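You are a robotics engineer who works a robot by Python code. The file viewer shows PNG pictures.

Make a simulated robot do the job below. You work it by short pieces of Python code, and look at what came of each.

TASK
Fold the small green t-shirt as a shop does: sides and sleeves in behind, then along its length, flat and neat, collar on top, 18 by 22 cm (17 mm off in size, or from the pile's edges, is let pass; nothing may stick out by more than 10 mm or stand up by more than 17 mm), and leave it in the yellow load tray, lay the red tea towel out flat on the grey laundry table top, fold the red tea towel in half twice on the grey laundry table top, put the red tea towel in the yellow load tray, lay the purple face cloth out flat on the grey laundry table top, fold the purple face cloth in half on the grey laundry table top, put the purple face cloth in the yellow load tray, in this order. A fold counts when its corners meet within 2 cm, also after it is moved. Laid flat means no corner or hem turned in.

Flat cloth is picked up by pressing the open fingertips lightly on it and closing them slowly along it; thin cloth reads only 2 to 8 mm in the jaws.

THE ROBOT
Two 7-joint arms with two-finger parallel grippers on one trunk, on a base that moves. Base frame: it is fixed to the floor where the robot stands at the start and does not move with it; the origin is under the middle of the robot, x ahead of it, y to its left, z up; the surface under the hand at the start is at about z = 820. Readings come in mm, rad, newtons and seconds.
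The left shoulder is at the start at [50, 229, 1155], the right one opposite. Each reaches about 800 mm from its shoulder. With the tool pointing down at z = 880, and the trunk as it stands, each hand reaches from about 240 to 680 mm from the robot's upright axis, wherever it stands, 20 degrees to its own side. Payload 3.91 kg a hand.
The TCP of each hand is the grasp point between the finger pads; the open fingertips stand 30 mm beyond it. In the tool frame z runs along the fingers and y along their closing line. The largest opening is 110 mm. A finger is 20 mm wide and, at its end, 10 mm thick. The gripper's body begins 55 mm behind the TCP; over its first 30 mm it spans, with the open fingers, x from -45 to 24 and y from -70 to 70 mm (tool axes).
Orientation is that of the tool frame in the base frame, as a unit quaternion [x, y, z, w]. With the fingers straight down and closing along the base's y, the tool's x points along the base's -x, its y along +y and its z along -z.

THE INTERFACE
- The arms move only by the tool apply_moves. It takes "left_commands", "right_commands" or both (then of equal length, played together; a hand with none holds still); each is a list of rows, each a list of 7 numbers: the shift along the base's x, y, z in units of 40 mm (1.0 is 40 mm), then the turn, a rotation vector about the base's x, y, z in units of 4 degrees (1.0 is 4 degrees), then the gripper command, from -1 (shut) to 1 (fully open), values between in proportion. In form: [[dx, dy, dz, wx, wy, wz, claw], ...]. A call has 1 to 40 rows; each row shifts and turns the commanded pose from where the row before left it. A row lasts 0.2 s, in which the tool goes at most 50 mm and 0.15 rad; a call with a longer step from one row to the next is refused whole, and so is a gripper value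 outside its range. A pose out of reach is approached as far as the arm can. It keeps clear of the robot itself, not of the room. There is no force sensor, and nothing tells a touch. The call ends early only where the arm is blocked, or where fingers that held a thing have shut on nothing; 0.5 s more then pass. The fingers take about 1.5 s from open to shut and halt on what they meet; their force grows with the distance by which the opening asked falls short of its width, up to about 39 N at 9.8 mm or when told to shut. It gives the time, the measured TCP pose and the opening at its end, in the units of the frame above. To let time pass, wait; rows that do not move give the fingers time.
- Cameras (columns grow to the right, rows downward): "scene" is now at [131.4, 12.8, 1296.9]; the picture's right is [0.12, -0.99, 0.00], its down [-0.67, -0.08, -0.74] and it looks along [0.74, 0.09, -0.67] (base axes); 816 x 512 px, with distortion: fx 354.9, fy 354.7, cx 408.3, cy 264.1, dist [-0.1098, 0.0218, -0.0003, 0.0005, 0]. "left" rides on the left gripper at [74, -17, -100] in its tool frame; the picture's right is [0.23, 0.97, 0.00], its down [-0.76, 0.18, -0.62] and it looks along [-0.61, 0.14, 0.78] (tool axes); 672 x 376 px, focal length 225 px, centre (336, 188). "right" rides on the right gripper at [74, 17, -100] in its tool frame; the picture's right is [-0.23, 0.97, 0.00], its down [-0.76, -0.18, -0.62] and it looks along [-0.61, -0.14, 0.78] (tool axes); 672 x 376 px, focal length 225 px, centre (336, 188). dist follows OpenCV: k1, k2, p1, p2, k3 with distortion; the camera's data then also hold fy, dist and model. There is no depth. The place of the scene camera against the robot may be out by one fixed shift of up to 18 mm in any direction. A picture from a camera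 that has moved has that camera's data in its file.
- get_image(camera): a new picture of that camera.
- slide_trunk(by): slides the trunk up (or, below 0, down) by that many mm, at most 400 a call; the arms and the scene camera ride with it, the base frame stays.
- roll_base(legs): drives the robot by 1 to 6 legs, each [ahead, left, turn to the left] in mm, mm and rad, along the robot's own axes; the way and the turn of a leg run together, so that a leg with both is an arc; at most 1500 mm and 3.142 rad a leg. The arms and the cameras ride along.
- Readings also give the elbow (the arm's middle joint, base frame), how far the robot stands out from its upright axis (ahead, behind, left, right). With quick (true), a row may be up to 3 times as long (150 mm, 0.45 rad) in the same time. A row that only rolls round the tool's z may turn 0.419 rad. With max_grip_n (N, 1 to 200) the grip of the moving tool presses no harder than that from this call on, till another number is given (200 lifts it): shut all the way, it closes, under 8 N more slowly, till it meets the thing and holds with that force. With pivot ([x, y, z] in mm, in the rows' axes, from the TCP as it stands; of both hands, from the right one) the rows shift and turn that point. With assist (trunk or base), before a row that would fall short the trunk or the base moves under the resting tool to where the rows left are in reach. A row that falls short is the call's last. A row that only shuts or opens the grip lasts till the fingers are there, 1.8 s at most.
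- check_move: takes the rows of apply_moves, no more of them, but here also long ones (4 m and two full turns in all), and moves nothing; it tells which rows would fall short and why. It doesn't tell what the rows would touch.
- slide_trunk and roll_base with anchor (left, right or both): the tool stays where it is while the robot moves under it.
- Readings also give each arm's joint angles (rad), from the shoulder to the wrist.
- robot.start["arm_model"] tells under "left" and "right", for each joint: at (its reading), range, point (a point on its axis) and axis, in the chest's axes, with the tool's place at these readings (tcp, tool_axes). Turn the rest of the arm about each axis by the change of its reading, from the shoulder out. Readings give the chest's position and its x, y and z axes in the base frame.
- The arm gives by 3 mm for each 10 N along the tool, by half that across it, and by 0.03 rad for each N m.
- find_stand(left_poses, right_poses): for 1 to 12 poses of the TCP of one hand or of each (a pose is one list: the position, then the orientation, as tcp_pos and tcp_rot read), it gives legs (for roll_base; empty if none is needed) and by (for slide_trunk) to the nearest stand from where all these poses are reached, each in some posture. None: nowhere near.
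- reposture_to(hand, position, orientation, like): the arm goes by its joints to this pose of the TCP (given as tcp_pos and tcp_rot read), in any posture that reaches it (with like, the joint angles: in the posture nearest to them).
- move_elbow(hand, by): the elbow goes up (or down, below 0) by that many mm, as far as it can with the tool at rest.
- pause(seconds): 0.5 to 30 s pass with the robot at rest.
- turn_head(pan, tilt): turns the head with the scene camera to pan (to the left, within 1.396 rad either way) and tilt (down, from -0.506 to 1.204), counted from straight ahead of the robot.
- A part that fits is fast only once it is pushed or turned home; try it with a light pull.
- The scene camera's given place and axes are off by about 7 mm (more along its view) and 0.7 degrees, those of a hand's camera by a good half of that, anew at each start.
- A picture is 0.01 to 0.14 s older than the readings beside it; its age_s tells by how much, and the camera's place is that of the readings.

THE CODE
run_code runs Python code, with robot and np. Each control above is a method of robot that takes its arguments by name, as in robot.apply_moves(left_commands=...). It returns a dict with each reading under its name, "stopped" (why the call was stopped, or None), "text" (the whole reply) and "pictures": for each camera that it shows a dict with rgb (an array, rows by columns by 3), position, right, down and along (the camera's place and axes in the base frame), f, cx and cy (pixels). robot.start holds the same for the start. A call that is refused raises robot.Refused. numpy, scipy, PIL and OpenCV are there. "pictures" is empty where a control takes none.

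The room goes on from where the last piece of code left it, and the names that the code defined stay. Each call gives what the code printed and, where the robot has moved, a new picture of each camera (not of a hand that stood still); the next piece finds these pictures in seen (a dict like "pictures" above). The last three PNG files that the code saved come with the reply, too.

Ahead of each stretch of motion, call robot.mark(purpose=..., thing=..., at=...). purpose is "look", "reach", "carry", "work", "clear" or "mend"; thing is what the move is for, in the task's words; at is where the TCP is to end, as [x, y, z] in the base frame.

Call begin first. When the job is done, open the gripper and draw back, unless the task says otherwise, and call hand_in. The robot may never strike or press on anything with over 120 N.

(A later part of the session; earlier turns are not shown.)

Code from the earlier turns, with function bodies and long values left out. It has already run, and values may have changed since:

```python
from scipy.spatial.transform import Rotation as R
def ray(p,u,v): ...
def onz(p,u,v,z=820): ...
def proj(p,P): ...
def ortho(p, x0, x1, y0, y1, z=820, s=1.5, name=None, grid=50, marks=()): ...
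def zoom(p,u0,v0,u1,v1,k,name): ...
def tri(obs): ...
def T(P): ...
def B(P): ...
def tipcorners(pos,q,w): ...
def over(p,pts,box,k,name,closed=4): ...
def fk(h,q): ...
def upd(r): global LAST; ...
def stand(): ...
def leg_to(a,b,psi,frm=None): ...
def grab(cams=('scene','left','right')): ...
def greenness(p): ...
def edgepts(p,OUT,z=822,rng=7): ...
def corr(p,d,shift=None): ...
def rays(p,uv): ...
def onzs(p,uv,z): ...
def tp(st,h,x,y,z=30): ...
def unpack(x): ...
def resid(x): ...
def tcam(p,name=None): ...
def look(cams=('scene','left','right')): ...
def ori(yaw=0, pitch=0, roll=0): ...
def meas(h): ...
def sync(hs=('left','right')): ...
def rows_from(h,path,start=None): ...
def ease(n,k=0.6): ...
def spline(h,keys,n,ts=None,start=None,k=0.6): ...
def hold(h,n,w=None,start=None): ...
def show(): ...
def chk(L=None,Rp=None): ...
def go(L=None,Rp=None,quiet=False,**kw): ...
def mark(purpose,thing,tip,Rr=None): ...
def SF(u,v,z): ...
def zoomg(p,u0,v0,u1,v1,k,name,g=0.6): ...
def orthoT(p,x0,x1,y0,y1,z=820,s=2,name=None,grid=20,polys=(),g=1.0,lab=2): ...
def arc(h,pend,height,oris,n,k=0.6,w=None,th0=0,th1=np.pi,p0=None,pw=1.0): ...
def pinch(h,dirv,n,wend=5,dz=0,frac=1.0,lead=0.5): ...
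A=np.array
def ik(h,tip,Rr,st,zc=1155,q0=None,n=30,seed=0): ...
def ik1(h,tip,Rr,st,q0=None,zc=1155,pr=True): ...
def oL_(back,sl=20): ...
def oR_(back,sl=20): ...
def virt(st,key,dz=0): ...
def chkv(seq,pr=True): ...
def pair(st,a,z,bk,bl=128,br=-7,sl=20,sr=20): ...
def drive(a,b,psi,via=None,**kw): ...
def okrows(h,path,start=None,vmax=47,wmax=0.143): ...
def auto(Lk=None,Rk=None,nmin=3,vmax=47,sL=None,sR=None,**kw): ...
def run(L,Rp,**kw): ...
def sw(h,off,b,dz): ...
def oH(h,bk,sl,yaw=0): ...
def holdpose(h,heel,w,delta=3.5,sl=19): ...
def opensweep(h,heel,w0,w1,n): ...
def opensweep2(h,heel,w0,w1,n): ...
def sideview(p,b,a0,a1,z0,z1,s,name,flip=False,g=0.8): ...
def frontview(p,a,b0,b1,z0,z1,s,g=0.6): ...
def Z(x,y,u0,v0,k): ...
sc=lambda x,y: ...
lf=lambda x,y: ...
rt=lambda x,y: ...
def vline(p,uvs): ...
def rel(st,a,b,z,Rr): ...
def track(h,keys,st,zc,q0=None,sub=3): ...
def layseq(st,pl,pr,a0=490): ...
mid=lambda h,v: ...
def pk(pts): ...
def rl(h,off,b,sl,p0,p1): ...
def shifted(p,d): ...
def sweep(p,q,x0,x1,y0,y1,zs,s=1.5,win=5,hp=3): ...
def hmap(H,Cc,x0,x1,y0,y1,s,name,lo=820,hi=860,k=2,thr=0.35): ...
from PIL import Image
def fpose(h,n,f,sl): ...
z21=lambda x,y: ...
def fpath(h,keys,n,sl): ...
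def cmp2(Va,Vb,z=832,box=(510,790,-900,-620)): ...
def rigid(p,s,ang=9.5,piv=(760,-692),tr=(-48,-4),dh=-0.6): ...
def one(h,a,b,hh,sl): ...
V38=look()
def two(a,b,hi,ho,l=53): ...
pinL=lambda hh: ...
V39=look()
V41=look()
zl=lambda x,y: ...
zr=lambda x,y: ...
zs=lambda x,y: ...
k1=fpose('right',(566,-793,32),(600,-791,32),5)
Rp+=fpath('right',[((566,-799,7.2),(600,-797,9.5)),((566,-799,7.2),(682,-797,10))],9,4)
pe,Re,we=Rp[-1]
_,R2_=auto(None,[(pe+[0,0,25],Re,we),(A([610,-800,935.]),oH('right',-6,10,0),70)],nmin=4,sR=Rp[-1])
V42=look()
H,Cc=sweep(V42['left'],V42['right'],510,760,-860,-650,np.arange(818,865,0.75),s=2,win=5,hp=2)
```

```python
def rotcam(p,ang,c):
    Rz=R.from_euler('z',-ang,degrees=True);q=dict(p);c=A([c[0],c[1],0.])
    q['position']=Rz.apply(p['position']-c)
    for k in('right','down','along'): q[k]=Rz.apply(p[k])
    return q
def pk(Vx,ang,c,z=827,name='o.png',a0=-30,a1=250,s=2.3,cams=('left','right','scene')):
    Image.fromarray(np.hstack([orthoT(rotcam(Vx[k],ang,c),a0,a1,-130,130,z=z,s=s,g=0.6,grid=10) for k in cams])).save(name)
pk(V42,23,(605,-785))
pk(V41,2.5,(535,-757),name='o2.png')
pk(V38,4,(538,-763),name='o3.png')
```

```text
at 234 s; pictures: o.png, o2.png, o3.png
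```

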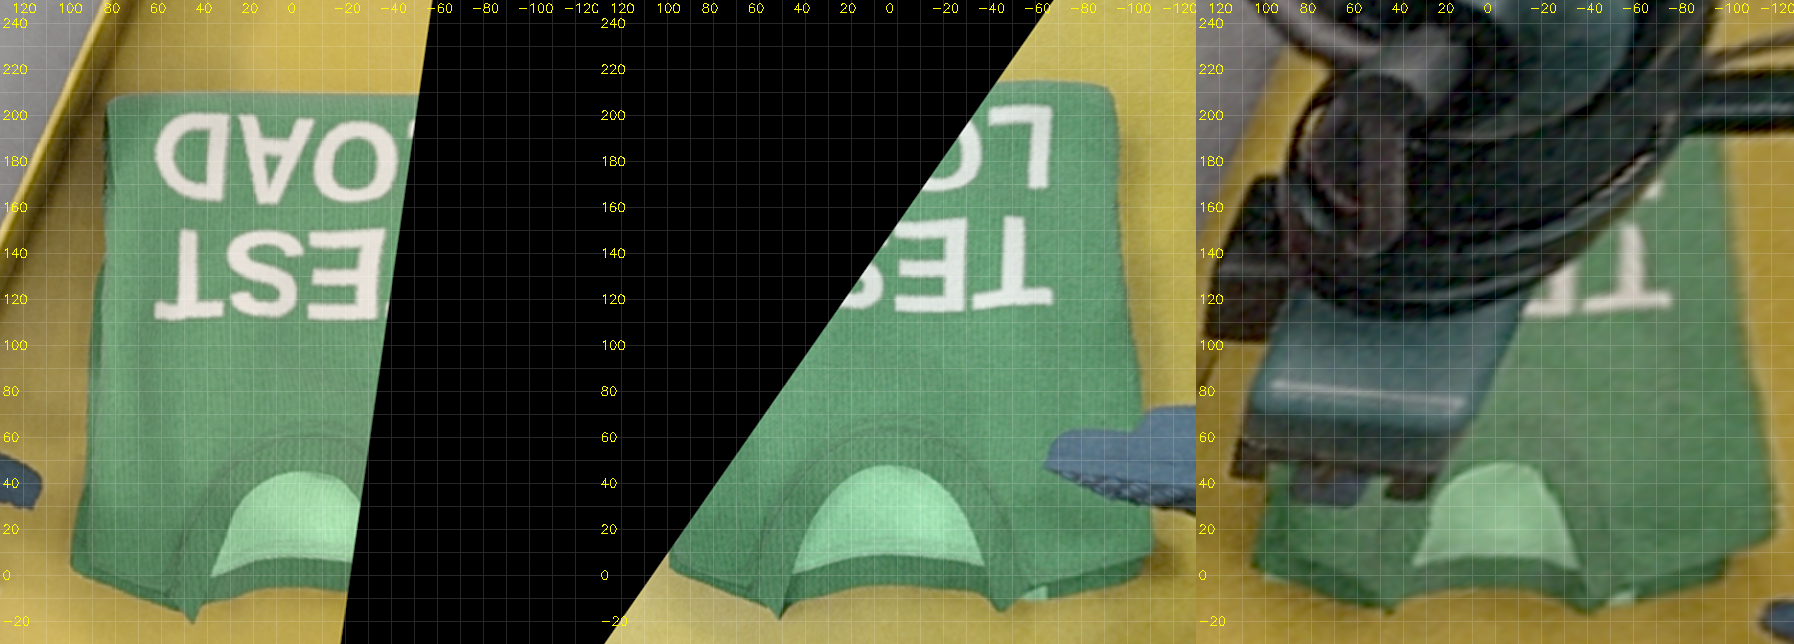

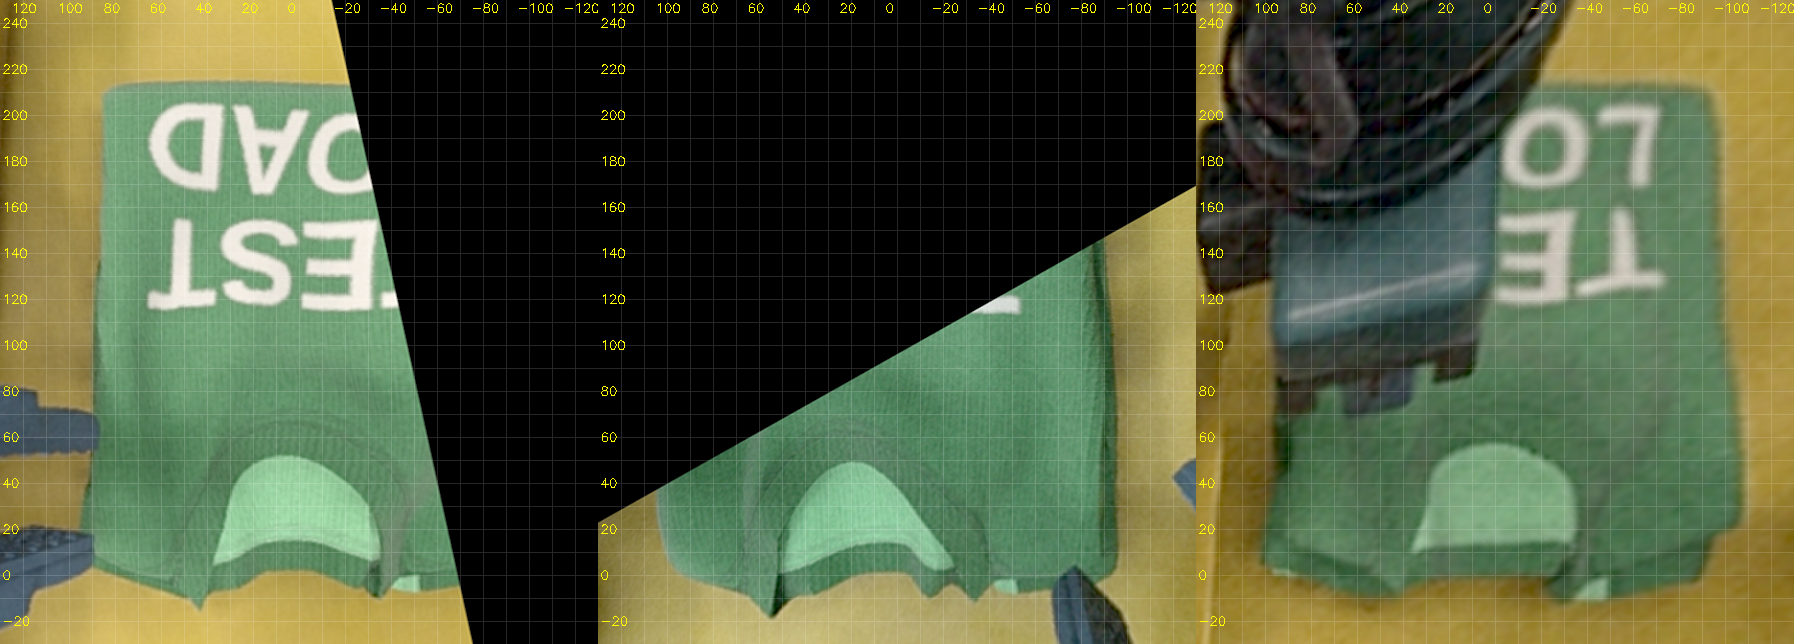

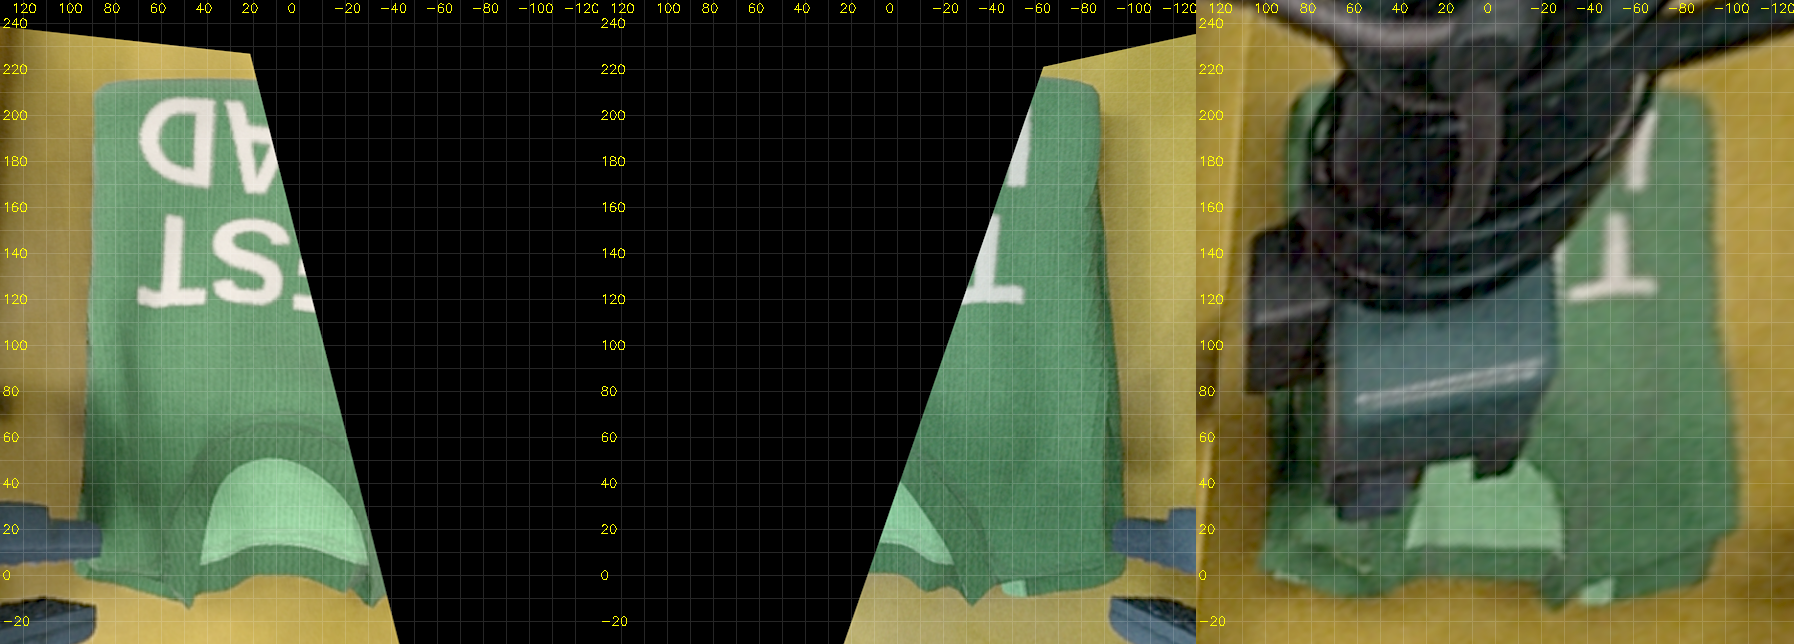

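```python
def pkp(F,v,x,hh):
    th=np.radians(F[2]);return (F[0]+v*np.cos(th)-x*np.sin(th),F[1]+v*np.sin(th)+x*np.cos(th),hh)
F0=A([605,-785,23.]);F1=A([517,-762,0.])
hl=lambda F,up=0,sl=33:fpose('left',pkp(F,24,62,7+up),pkp(F,88,61,8.7+up),sl)
hr=lambda F,up=0,sl=12:fpose('right',pkp(F,27,-72,7.5+up),pkp(F,88,-70,9.2+up),sl)
L,Rp=auto([hl(F0,40),hl(F0,0)],[hr(F0,40),hr(F0,0)],nmin=7)
for s in ease(9,0.6):
    F=F0+(F1-F0)*s;L.append(hl(F));Rp.append(hr(F))
mark('mend','small green t-shirt',L[-1][0],L[-1][1])
run(L,Rp)
V43=look()
pk(V43,0,(517,-762))
```

```text
every row is in reach
left tip [ 572.1 -699.8  836.4] err [-0.9  0.7  0.6] rot err 0.4 w 53.1 elbow [ 598. -281. 1050.] q [1.19, -0.21, -1.57, 1.16, -2.06, 0.92, 0.17]
right tip [ 575.5 -831.7  836.8] err [1.  1.3 0.7] rot err 0.5 w 50.6 elbow [ 275. -820. 1047.] q [0.88, 0.95, -0.83, 1.32, -1.77, 1.61, -1.73]
t 237.2 stand [240.965, -306.908, -0.342] chest z 1159.7
at 239 s; pictures: scene, right, left, o.png
```

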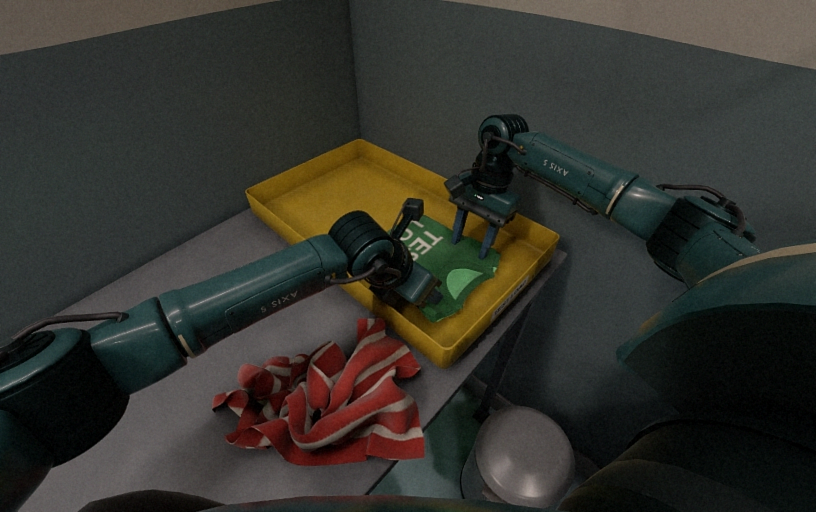

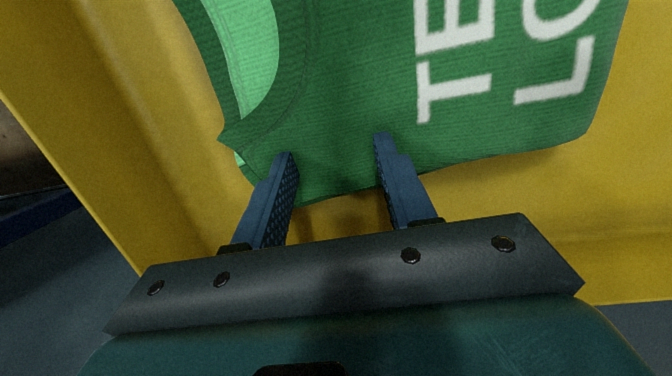

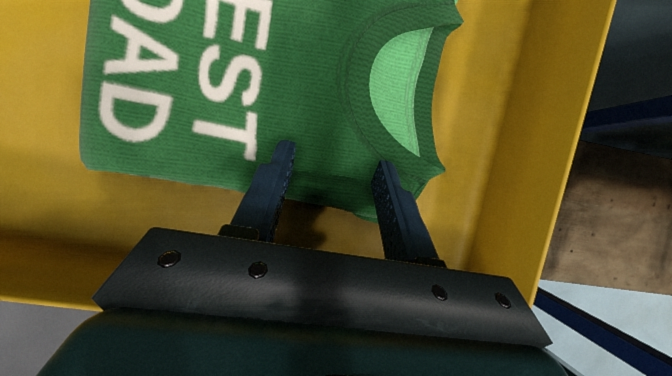

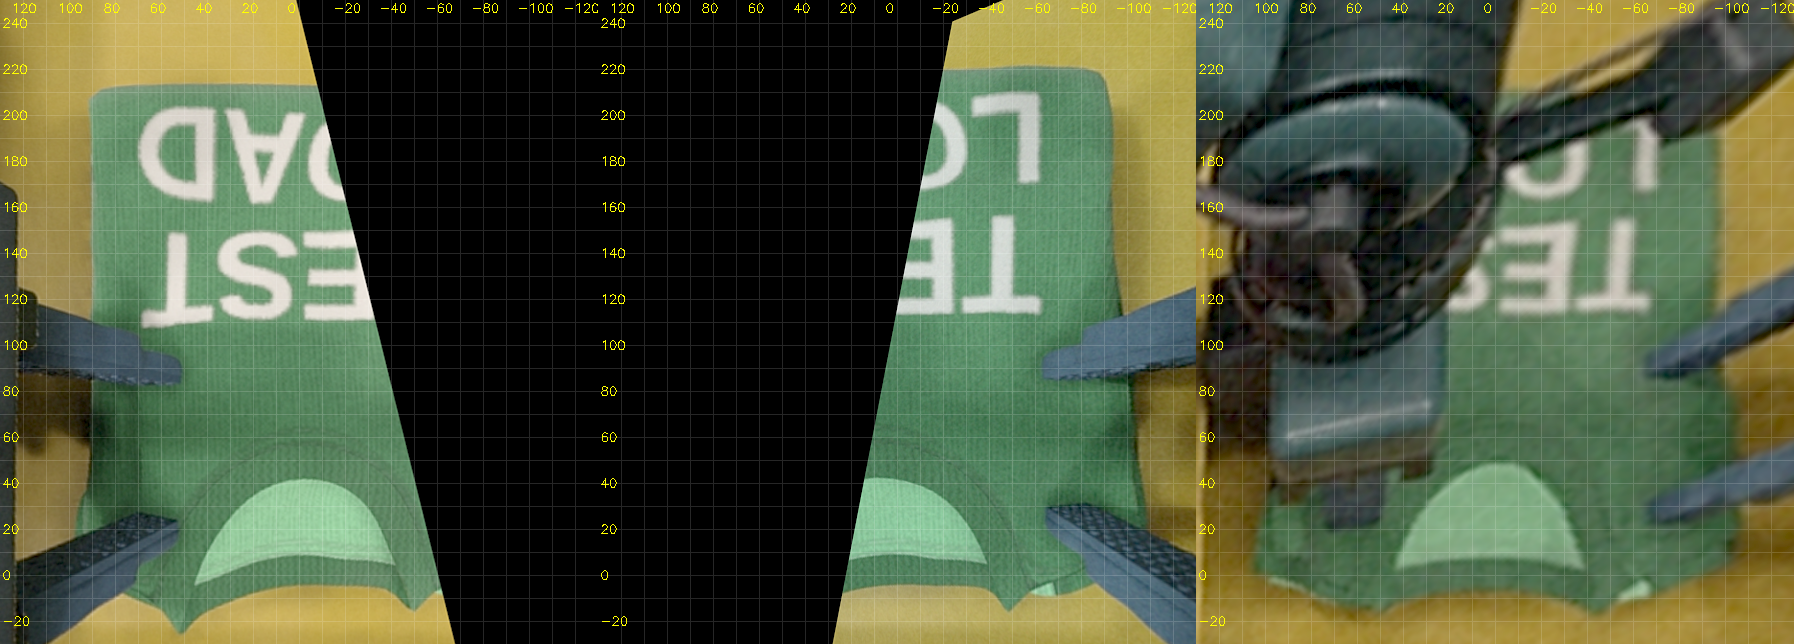

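```python
def two2(F,pi,po):
    """inner and outer finger as (v,x,h) in the packet frame"""
    i=pkp(F,*pi);o=pkp(F,*po);l=np.linalg.norm(A(o)-A(i));e=5*abs(po[2]-pi[2])/l
    return fpose('right',(i[0],i[1],i[2]+e),(o[0],o[1],o[2]+e),0)
pinC=lambda hh,x=10:fpose('left',pkp(F1,12,x,hh+1),pkp(F1,34,x,hh),41)
Lk=[hl(F1,25),pinC(35,25),pinC(6)];Rk=[hr(F1,28),two2(F1,(-8,-72,45),(18,-120,45)),two2(F1,(-13,-69,11),(13,-121,12.5))]
L,Rp=auto(Lk,Rk,nmin=8);print(len(L))
steps=[two2(F1,(-13,-69,2.2),(13,-121,3.6)),two2(F1,(-13,-62,2.2),(14,-100,3.6)),two2(F1,(-13,-31,2.2),(14,-97,3.6)),two2(F1,(-13,-31,2.2),(14,-95,22)),two2(F1,(-13,-31,2.2),(12,-83,22)),two2(F1,(-13,-31,2.2),(12,-83,5))]
L2_,R2_=auto([pinC(4)]*6,steps,nmin=18,sL=L[-1],sR=Rp[-1],ts=np.arange(1,7)/6)
r=chk(L+L2_,Rp+R2_);print(len(L2_))
mark('mend','small green t-shirt',Rk[-1][0],Rk[-1][1])
if 'every row' in r['text']: go(L,Rp)
V44=look()
pk(V44,0,(517,-762),a0=-50,a1=170)
zoomg(V44['scene'],400,220,520,330,9,'z.png',g=0.45)
```

```text
14
every row is in reach
18
left tip [ 540.1 -751.4  835.2] err [ 0.1  0.6 -0.4] rot err 0.3 w 11.8 elbow [ 566. -309. 1036.] q [1.12, -0.34, -1.55, 0.99, -2.08, 0.77, 0.16]
right tip [ 516.2 -855.7  837.3] err [-0.8  1.3 -0.3] rot err 0.1 w 47.9 elbow [ 214. -834. 1065.] q [0.73, 1.15, -0.8, 1.63, -1.9, 1.56, -0.46]
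t 242.6 stand [240.965, -306.908, -0.344] chest z 1159.7
at 243 s; pictures: scene, right, left, o.png, z.png
```

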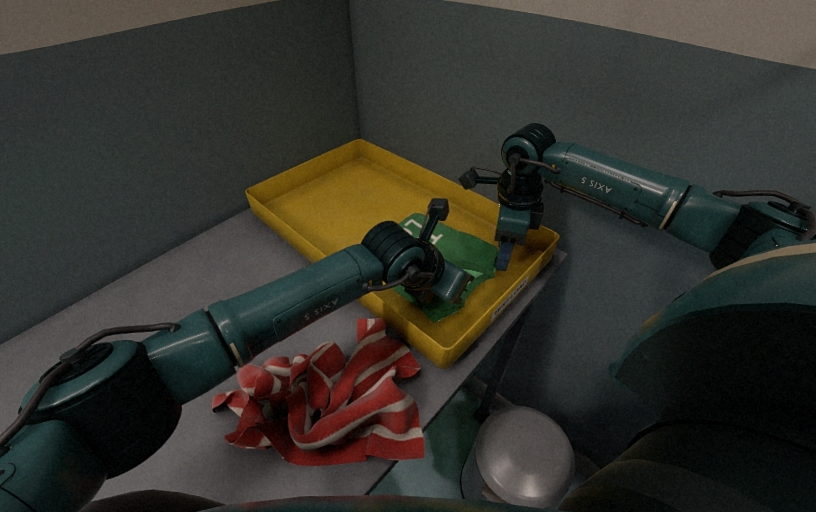

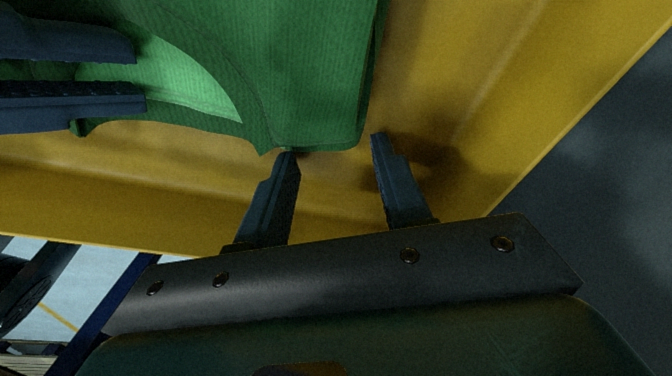

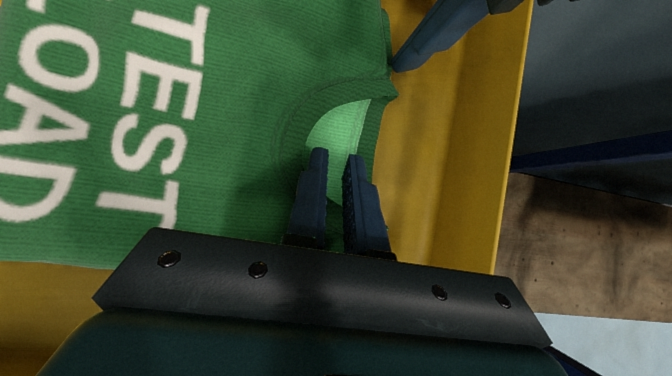

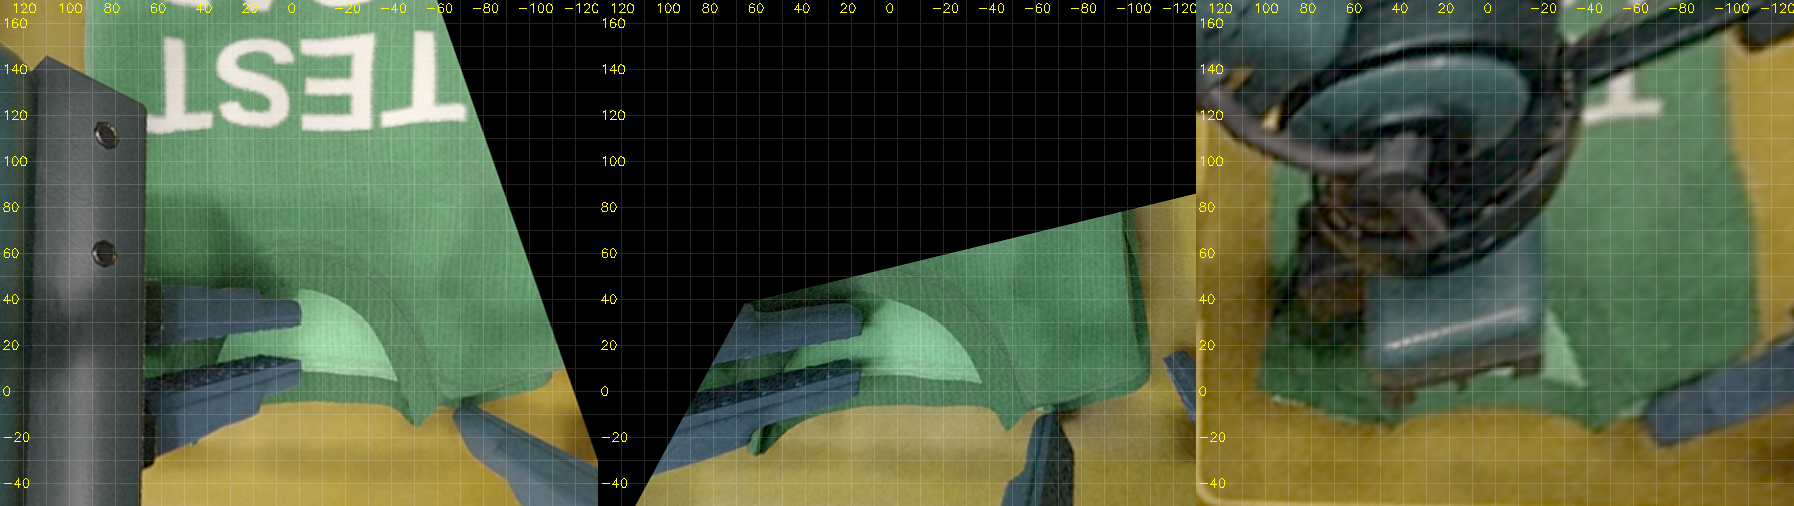

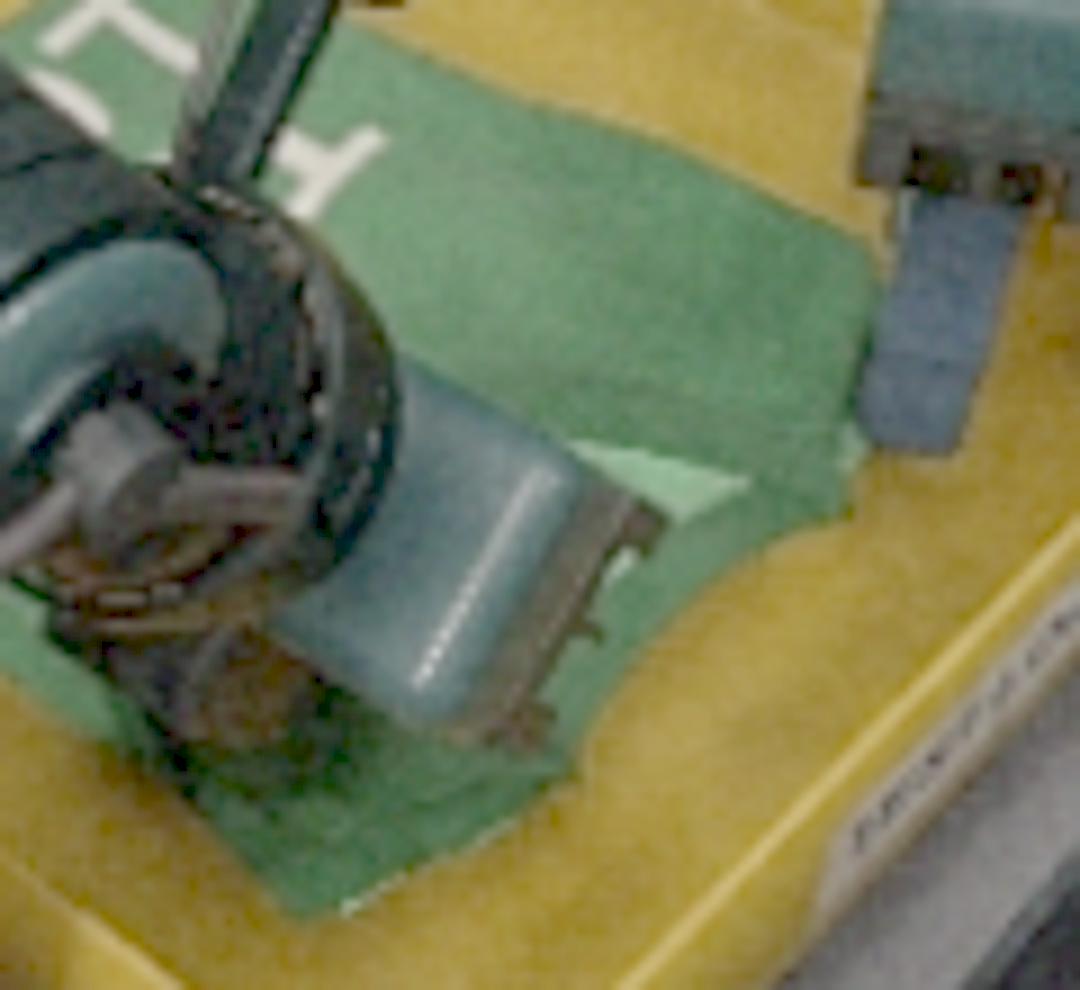

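```python
s0=two2(F1,(-14,-69,2.2),(13,-121,3.8));s1=two2(F1,(-14,-62,2.2),(14,-100,3.8))
L=[pinC(4.5),pinC(3.2)];Rp=[two2(F1,(-14,-69,6),(13,-121,7.5)),s0]
L2_,R2_=auto([pinC(3.2)],[s1],nmin=5,sL=L[-1],sR=Rp[-1])
run(L+L2_,Rp+R2_)
V45=look()
pk(V45,0,(517,-762),a0=-50,a1=170)
zoomg(V45['left'],300,0,480,130,6,'zl.png',g=0.45)
zoomg(V45['right'],200,30,440,200,5,'zr.png',g=0.45)
```

```text
every row is in reach
left tip [ 539.7 -751.5  833.3] err [-0.3  0.5  0.5] rot err 0.3 w 11.8 elbow [ 565. -309. 1035.] q [1.12, -0.34, -1.55, 0.99, -2.08, 0.76, 0.16]
right tip [ 516.7 -842.1  829.1] err [-0.3  0.9  0.2] rot err 0.1 w 35.3 elbow [ 212. -833. 1063.] q [0.71, 1.15, -0.82, 1.67, -1.92, 1.52, -0.58]
t 244.4 stand [240.965, -306.908, -0.344] chest z 1159.7
at 244 s; pictures: scene, right, o.png, zl.png, zr.png
```

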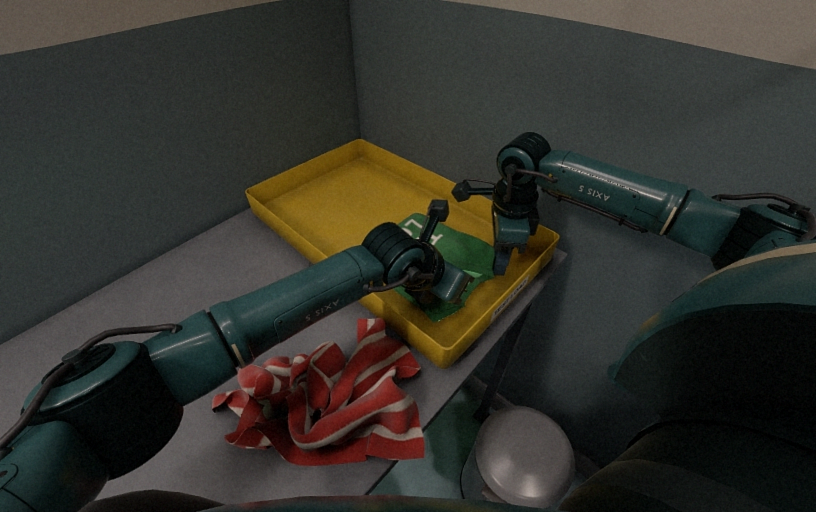

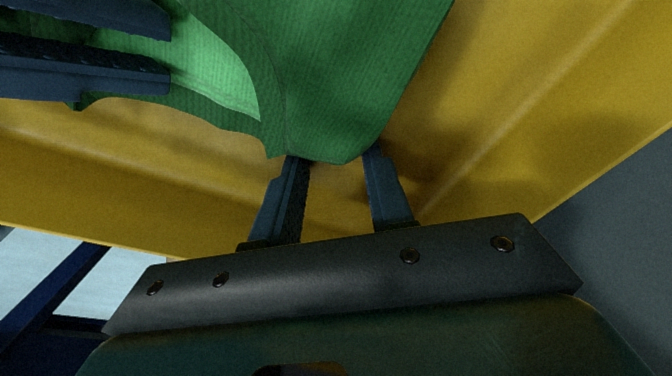

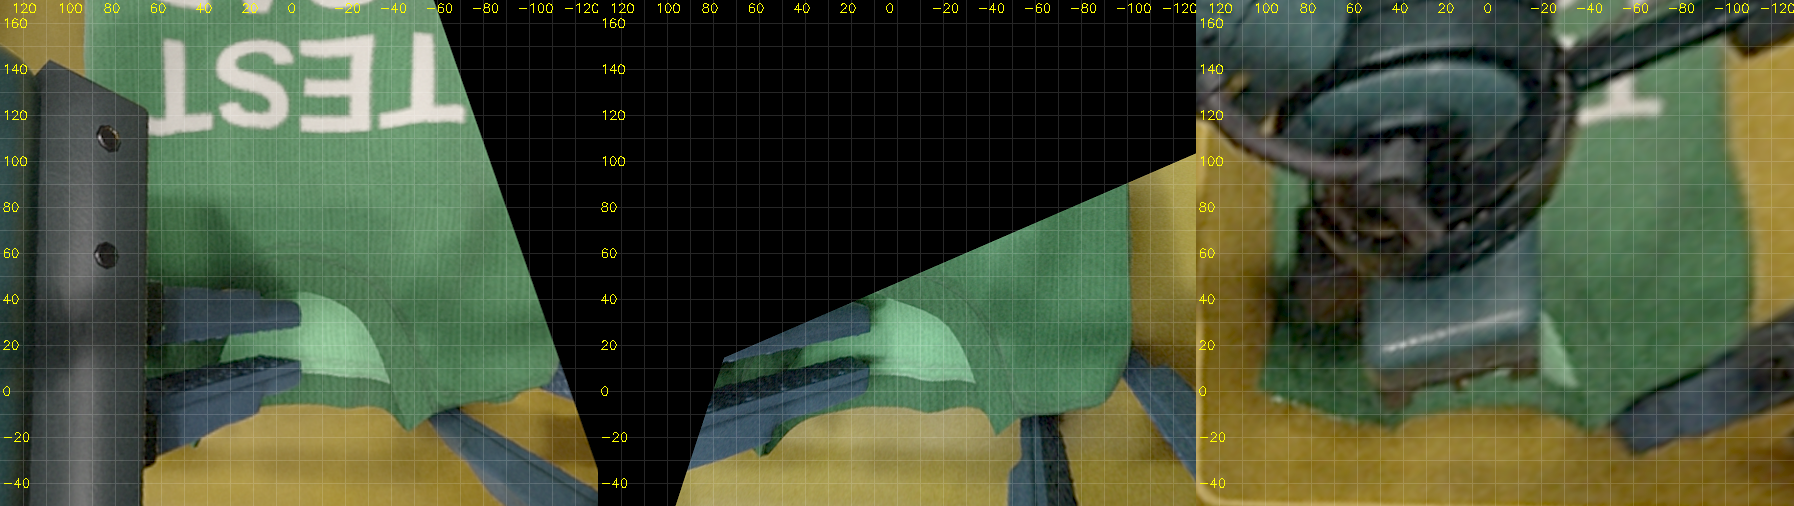

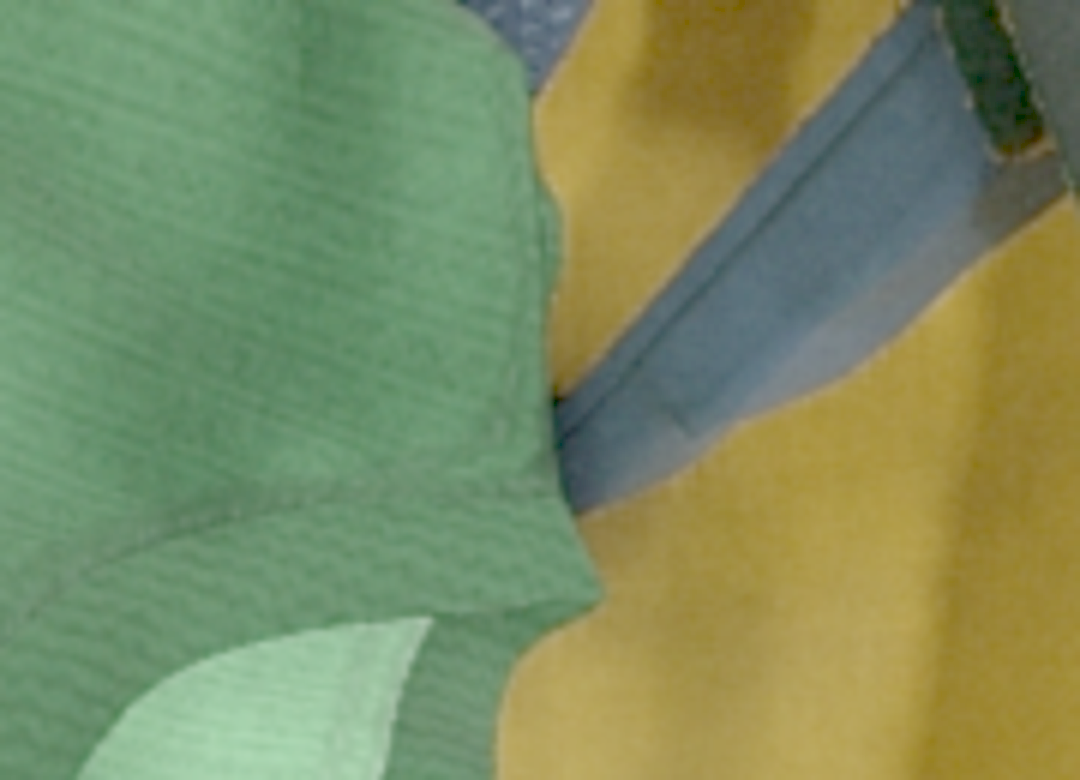

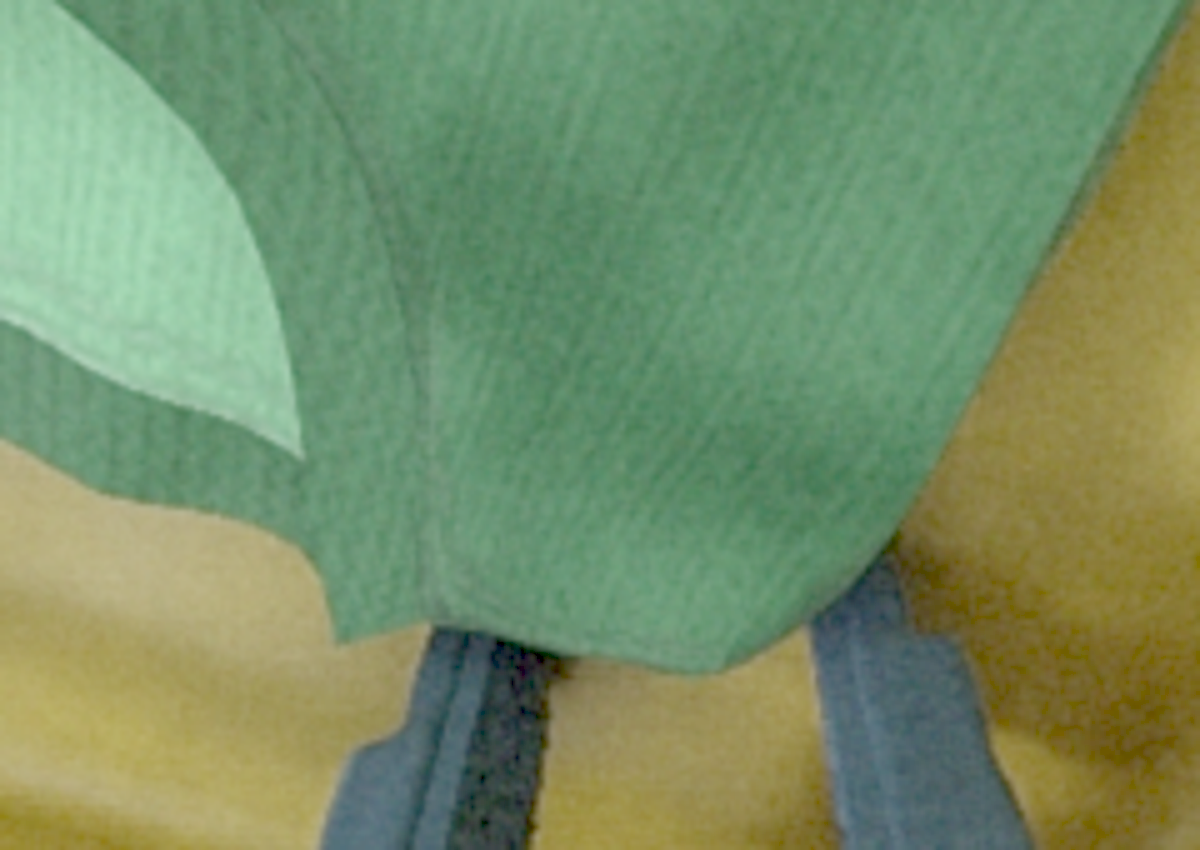

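```python
s2=two2(F1,(-13,-31,2.2),(14,-95,3.8))
L,Rp=auto([pinC(3.2)],[s2],nmin=6)
run(L,Rp)
V46=look()
pk(V46,0,(517,-762),a0=-50,a1=170)
zoomg(V46['left'],280,0,480,180,5,'zl.png',g=0.45)
zoomg(V46['right'],180,0,440,200,5,'zr.png',g=0.45)
```

```text
every row is in reach
left tip [ 539.7 -751.4  833.4] err [-0.3  0.6  0.6] rot err 0.3 w 11.8 elbow [ 565. -309. 1035.] q [1.12, -0.34, -1.55, 0.99, -2.08, 0.76, 0.16]
right tip [ 517.3 -823.5  829. ] err [-0.2  1.5  0.2] rot err 0.3 w 59.8 elbow [ 216. -832. 1057.] q [0.7, 1.13, -0.81, 1.72, -1.93, 1.56, -0.29]
t 246.0 stand [240.965, -306.908, -0.344] chest z 1159.7
at 246 s; pictures: scene, right, o.png, zl.png, zr.png
```

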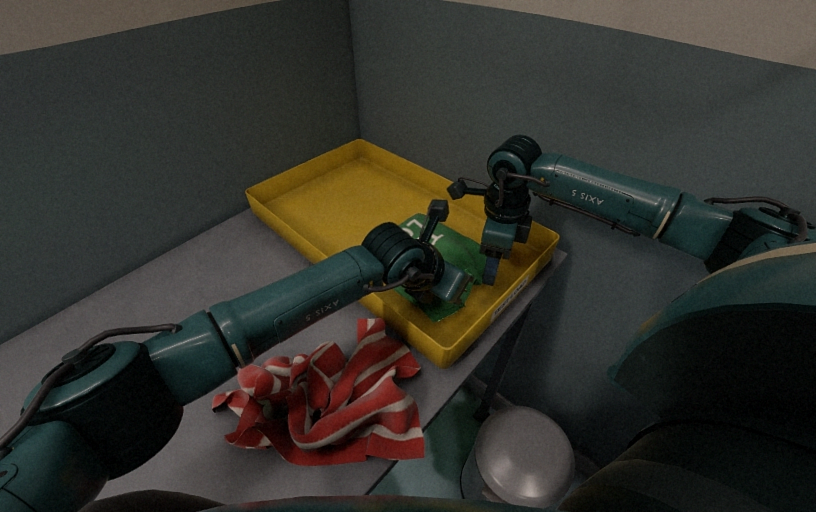

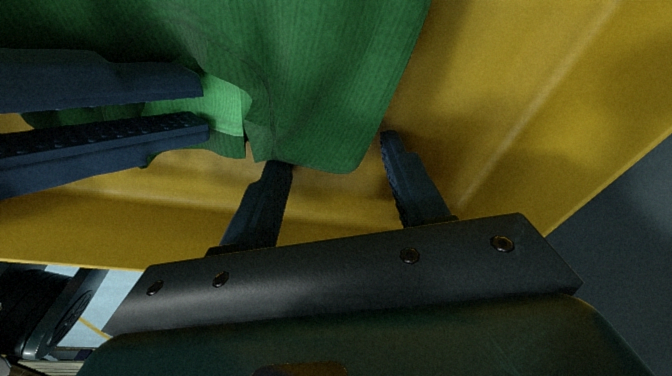

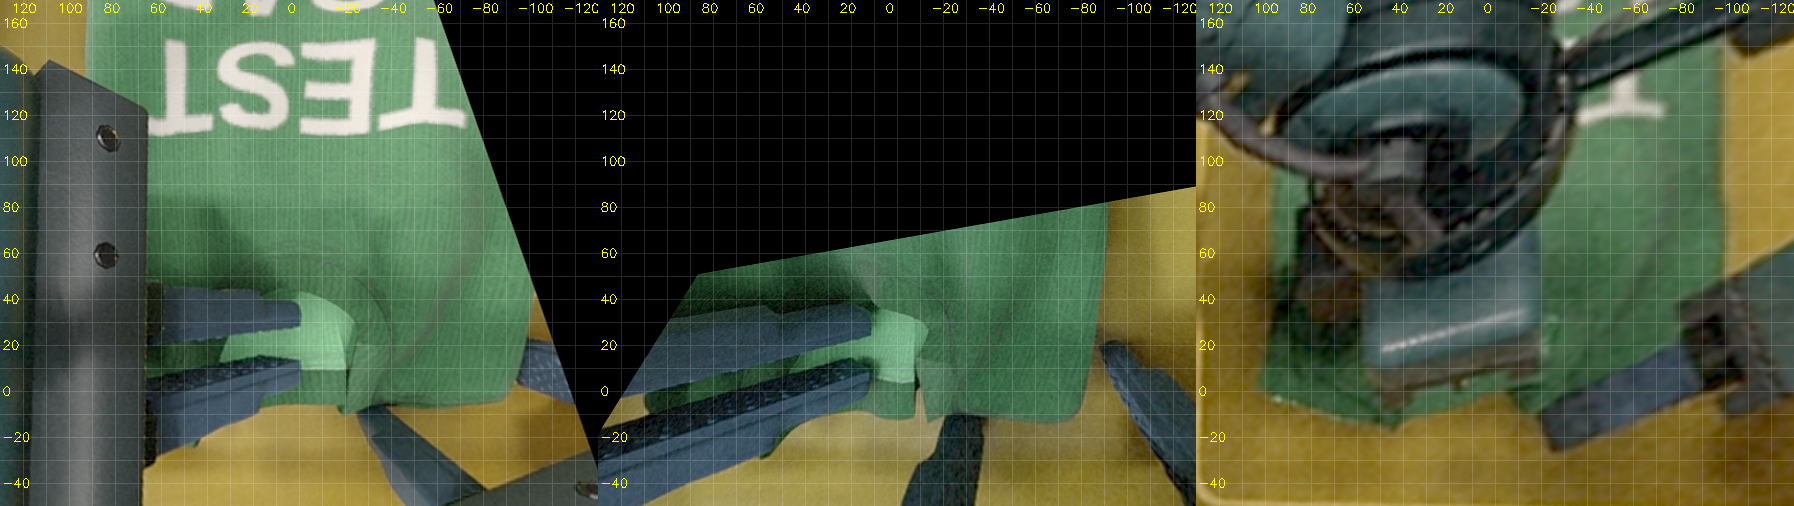

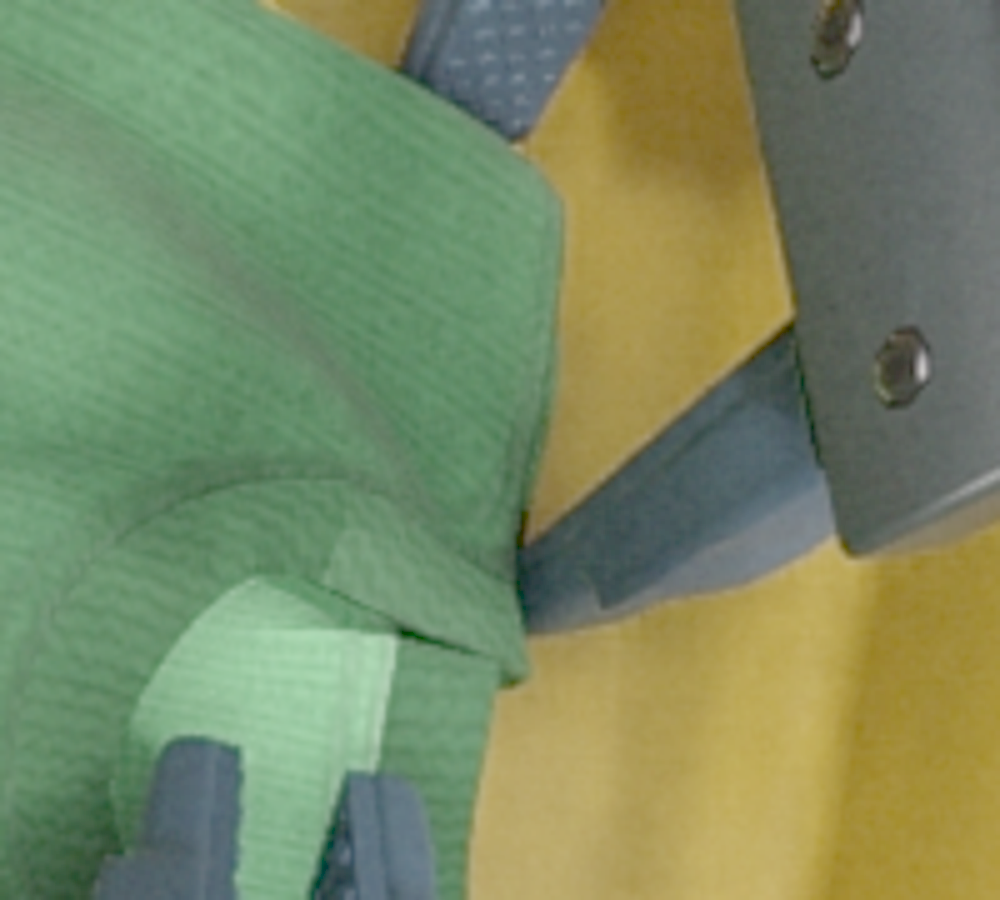

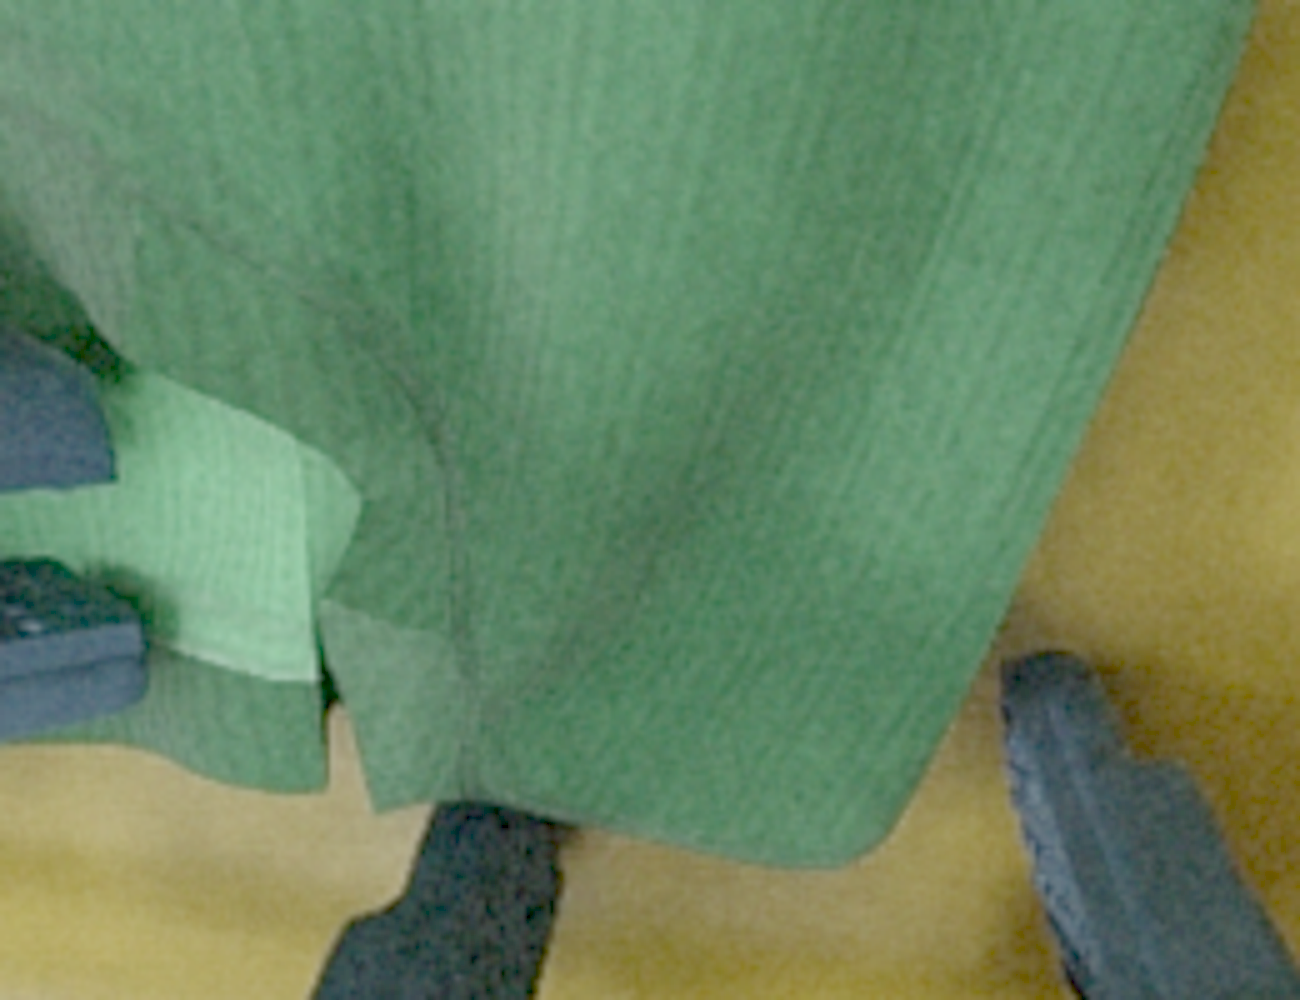

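```python
zoomg(V46['scene'],450,235,520,305,14,'z.png',g=0.35)
zl=lambda x,y:(V46['left'],*Z(x,y,280,0,5));zr=lambda x,y:(V46['right'],*Z(x,y,180,0,5))
for o in ([zl(560,200),zr(860,858)],[zl(527,680),zr(375,812)],[zl(397,635),zr(312,680)]):
    X,e=tri(o);print((X-[517,-762,0]).round(1),e)
print(V46['right']['position']-[517,-762,0])
```

```text
[  3.  -72.  847.4] [array([ 0.5, -0.3]), array([-0.2, -0.5])]
[ -7.  -15.5 835.9] [array([ 0.3, -0.1]), array([-0.1, -0.3])]
[ 14.7 -13.2 847. ] [array([-0.4,  0.1]), array([0.2, 0.4])]
[ 71.4 -48.1 953. ]
at 246 s; pictures: z.png
```

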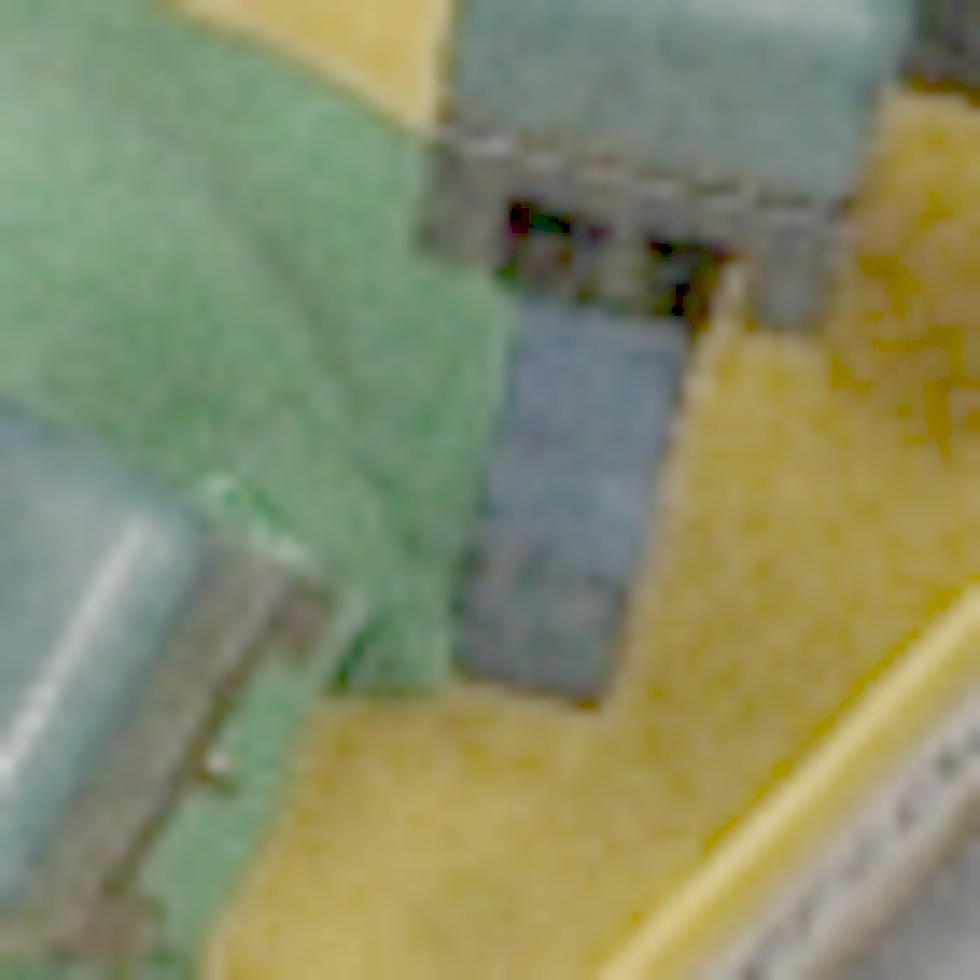

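```python
ks=[two2(F1,(-13,-31,2.2),(14,-92,20)),two2(F1,(-13,-31,2.2),(14,-82,22)),two2(F1,(-13,-31,2.2),(14,-82,5))]
L,Rp=auto([pinC(3.2)]*3,ks,nmin=8,ts=[0.38,0.6,1])
run(L,Rp)
V47=look()
pk(V47,0,(517,-762),a0=-50,a1=170)
zoomg(V47['left'],280,0,480,180,5,'zl.png',g=0.45)
zoomg(V47['right'],180,0,440,200,5,'zr.png',g=0.45)
```

```text
every row is in reach
left tip [ 539.8 -751.4  833.3] err [-0.2  0.6  0.5] rot err 0.3 w 11.8 elbow [ 565. -309. 1035.] q [1.12, -0.34, -1.55, 0.99, -2.08, 0.76, 0.16]
right tip [ 517.6 -817.2  829.9] err [0.1 1.3 0.4] rot err 0.1 w 47.5 elbow [ 213. -832. 1059.] q [0.7, 1.14, -0.82, 1.76, -1.95, 1.54, -0.34]
t 247.9 stand [240.965, -306.908, -0.344] chest z 1159.7
at 248 s; pictures: scene, right, o.png, zl.png, zr.png
```

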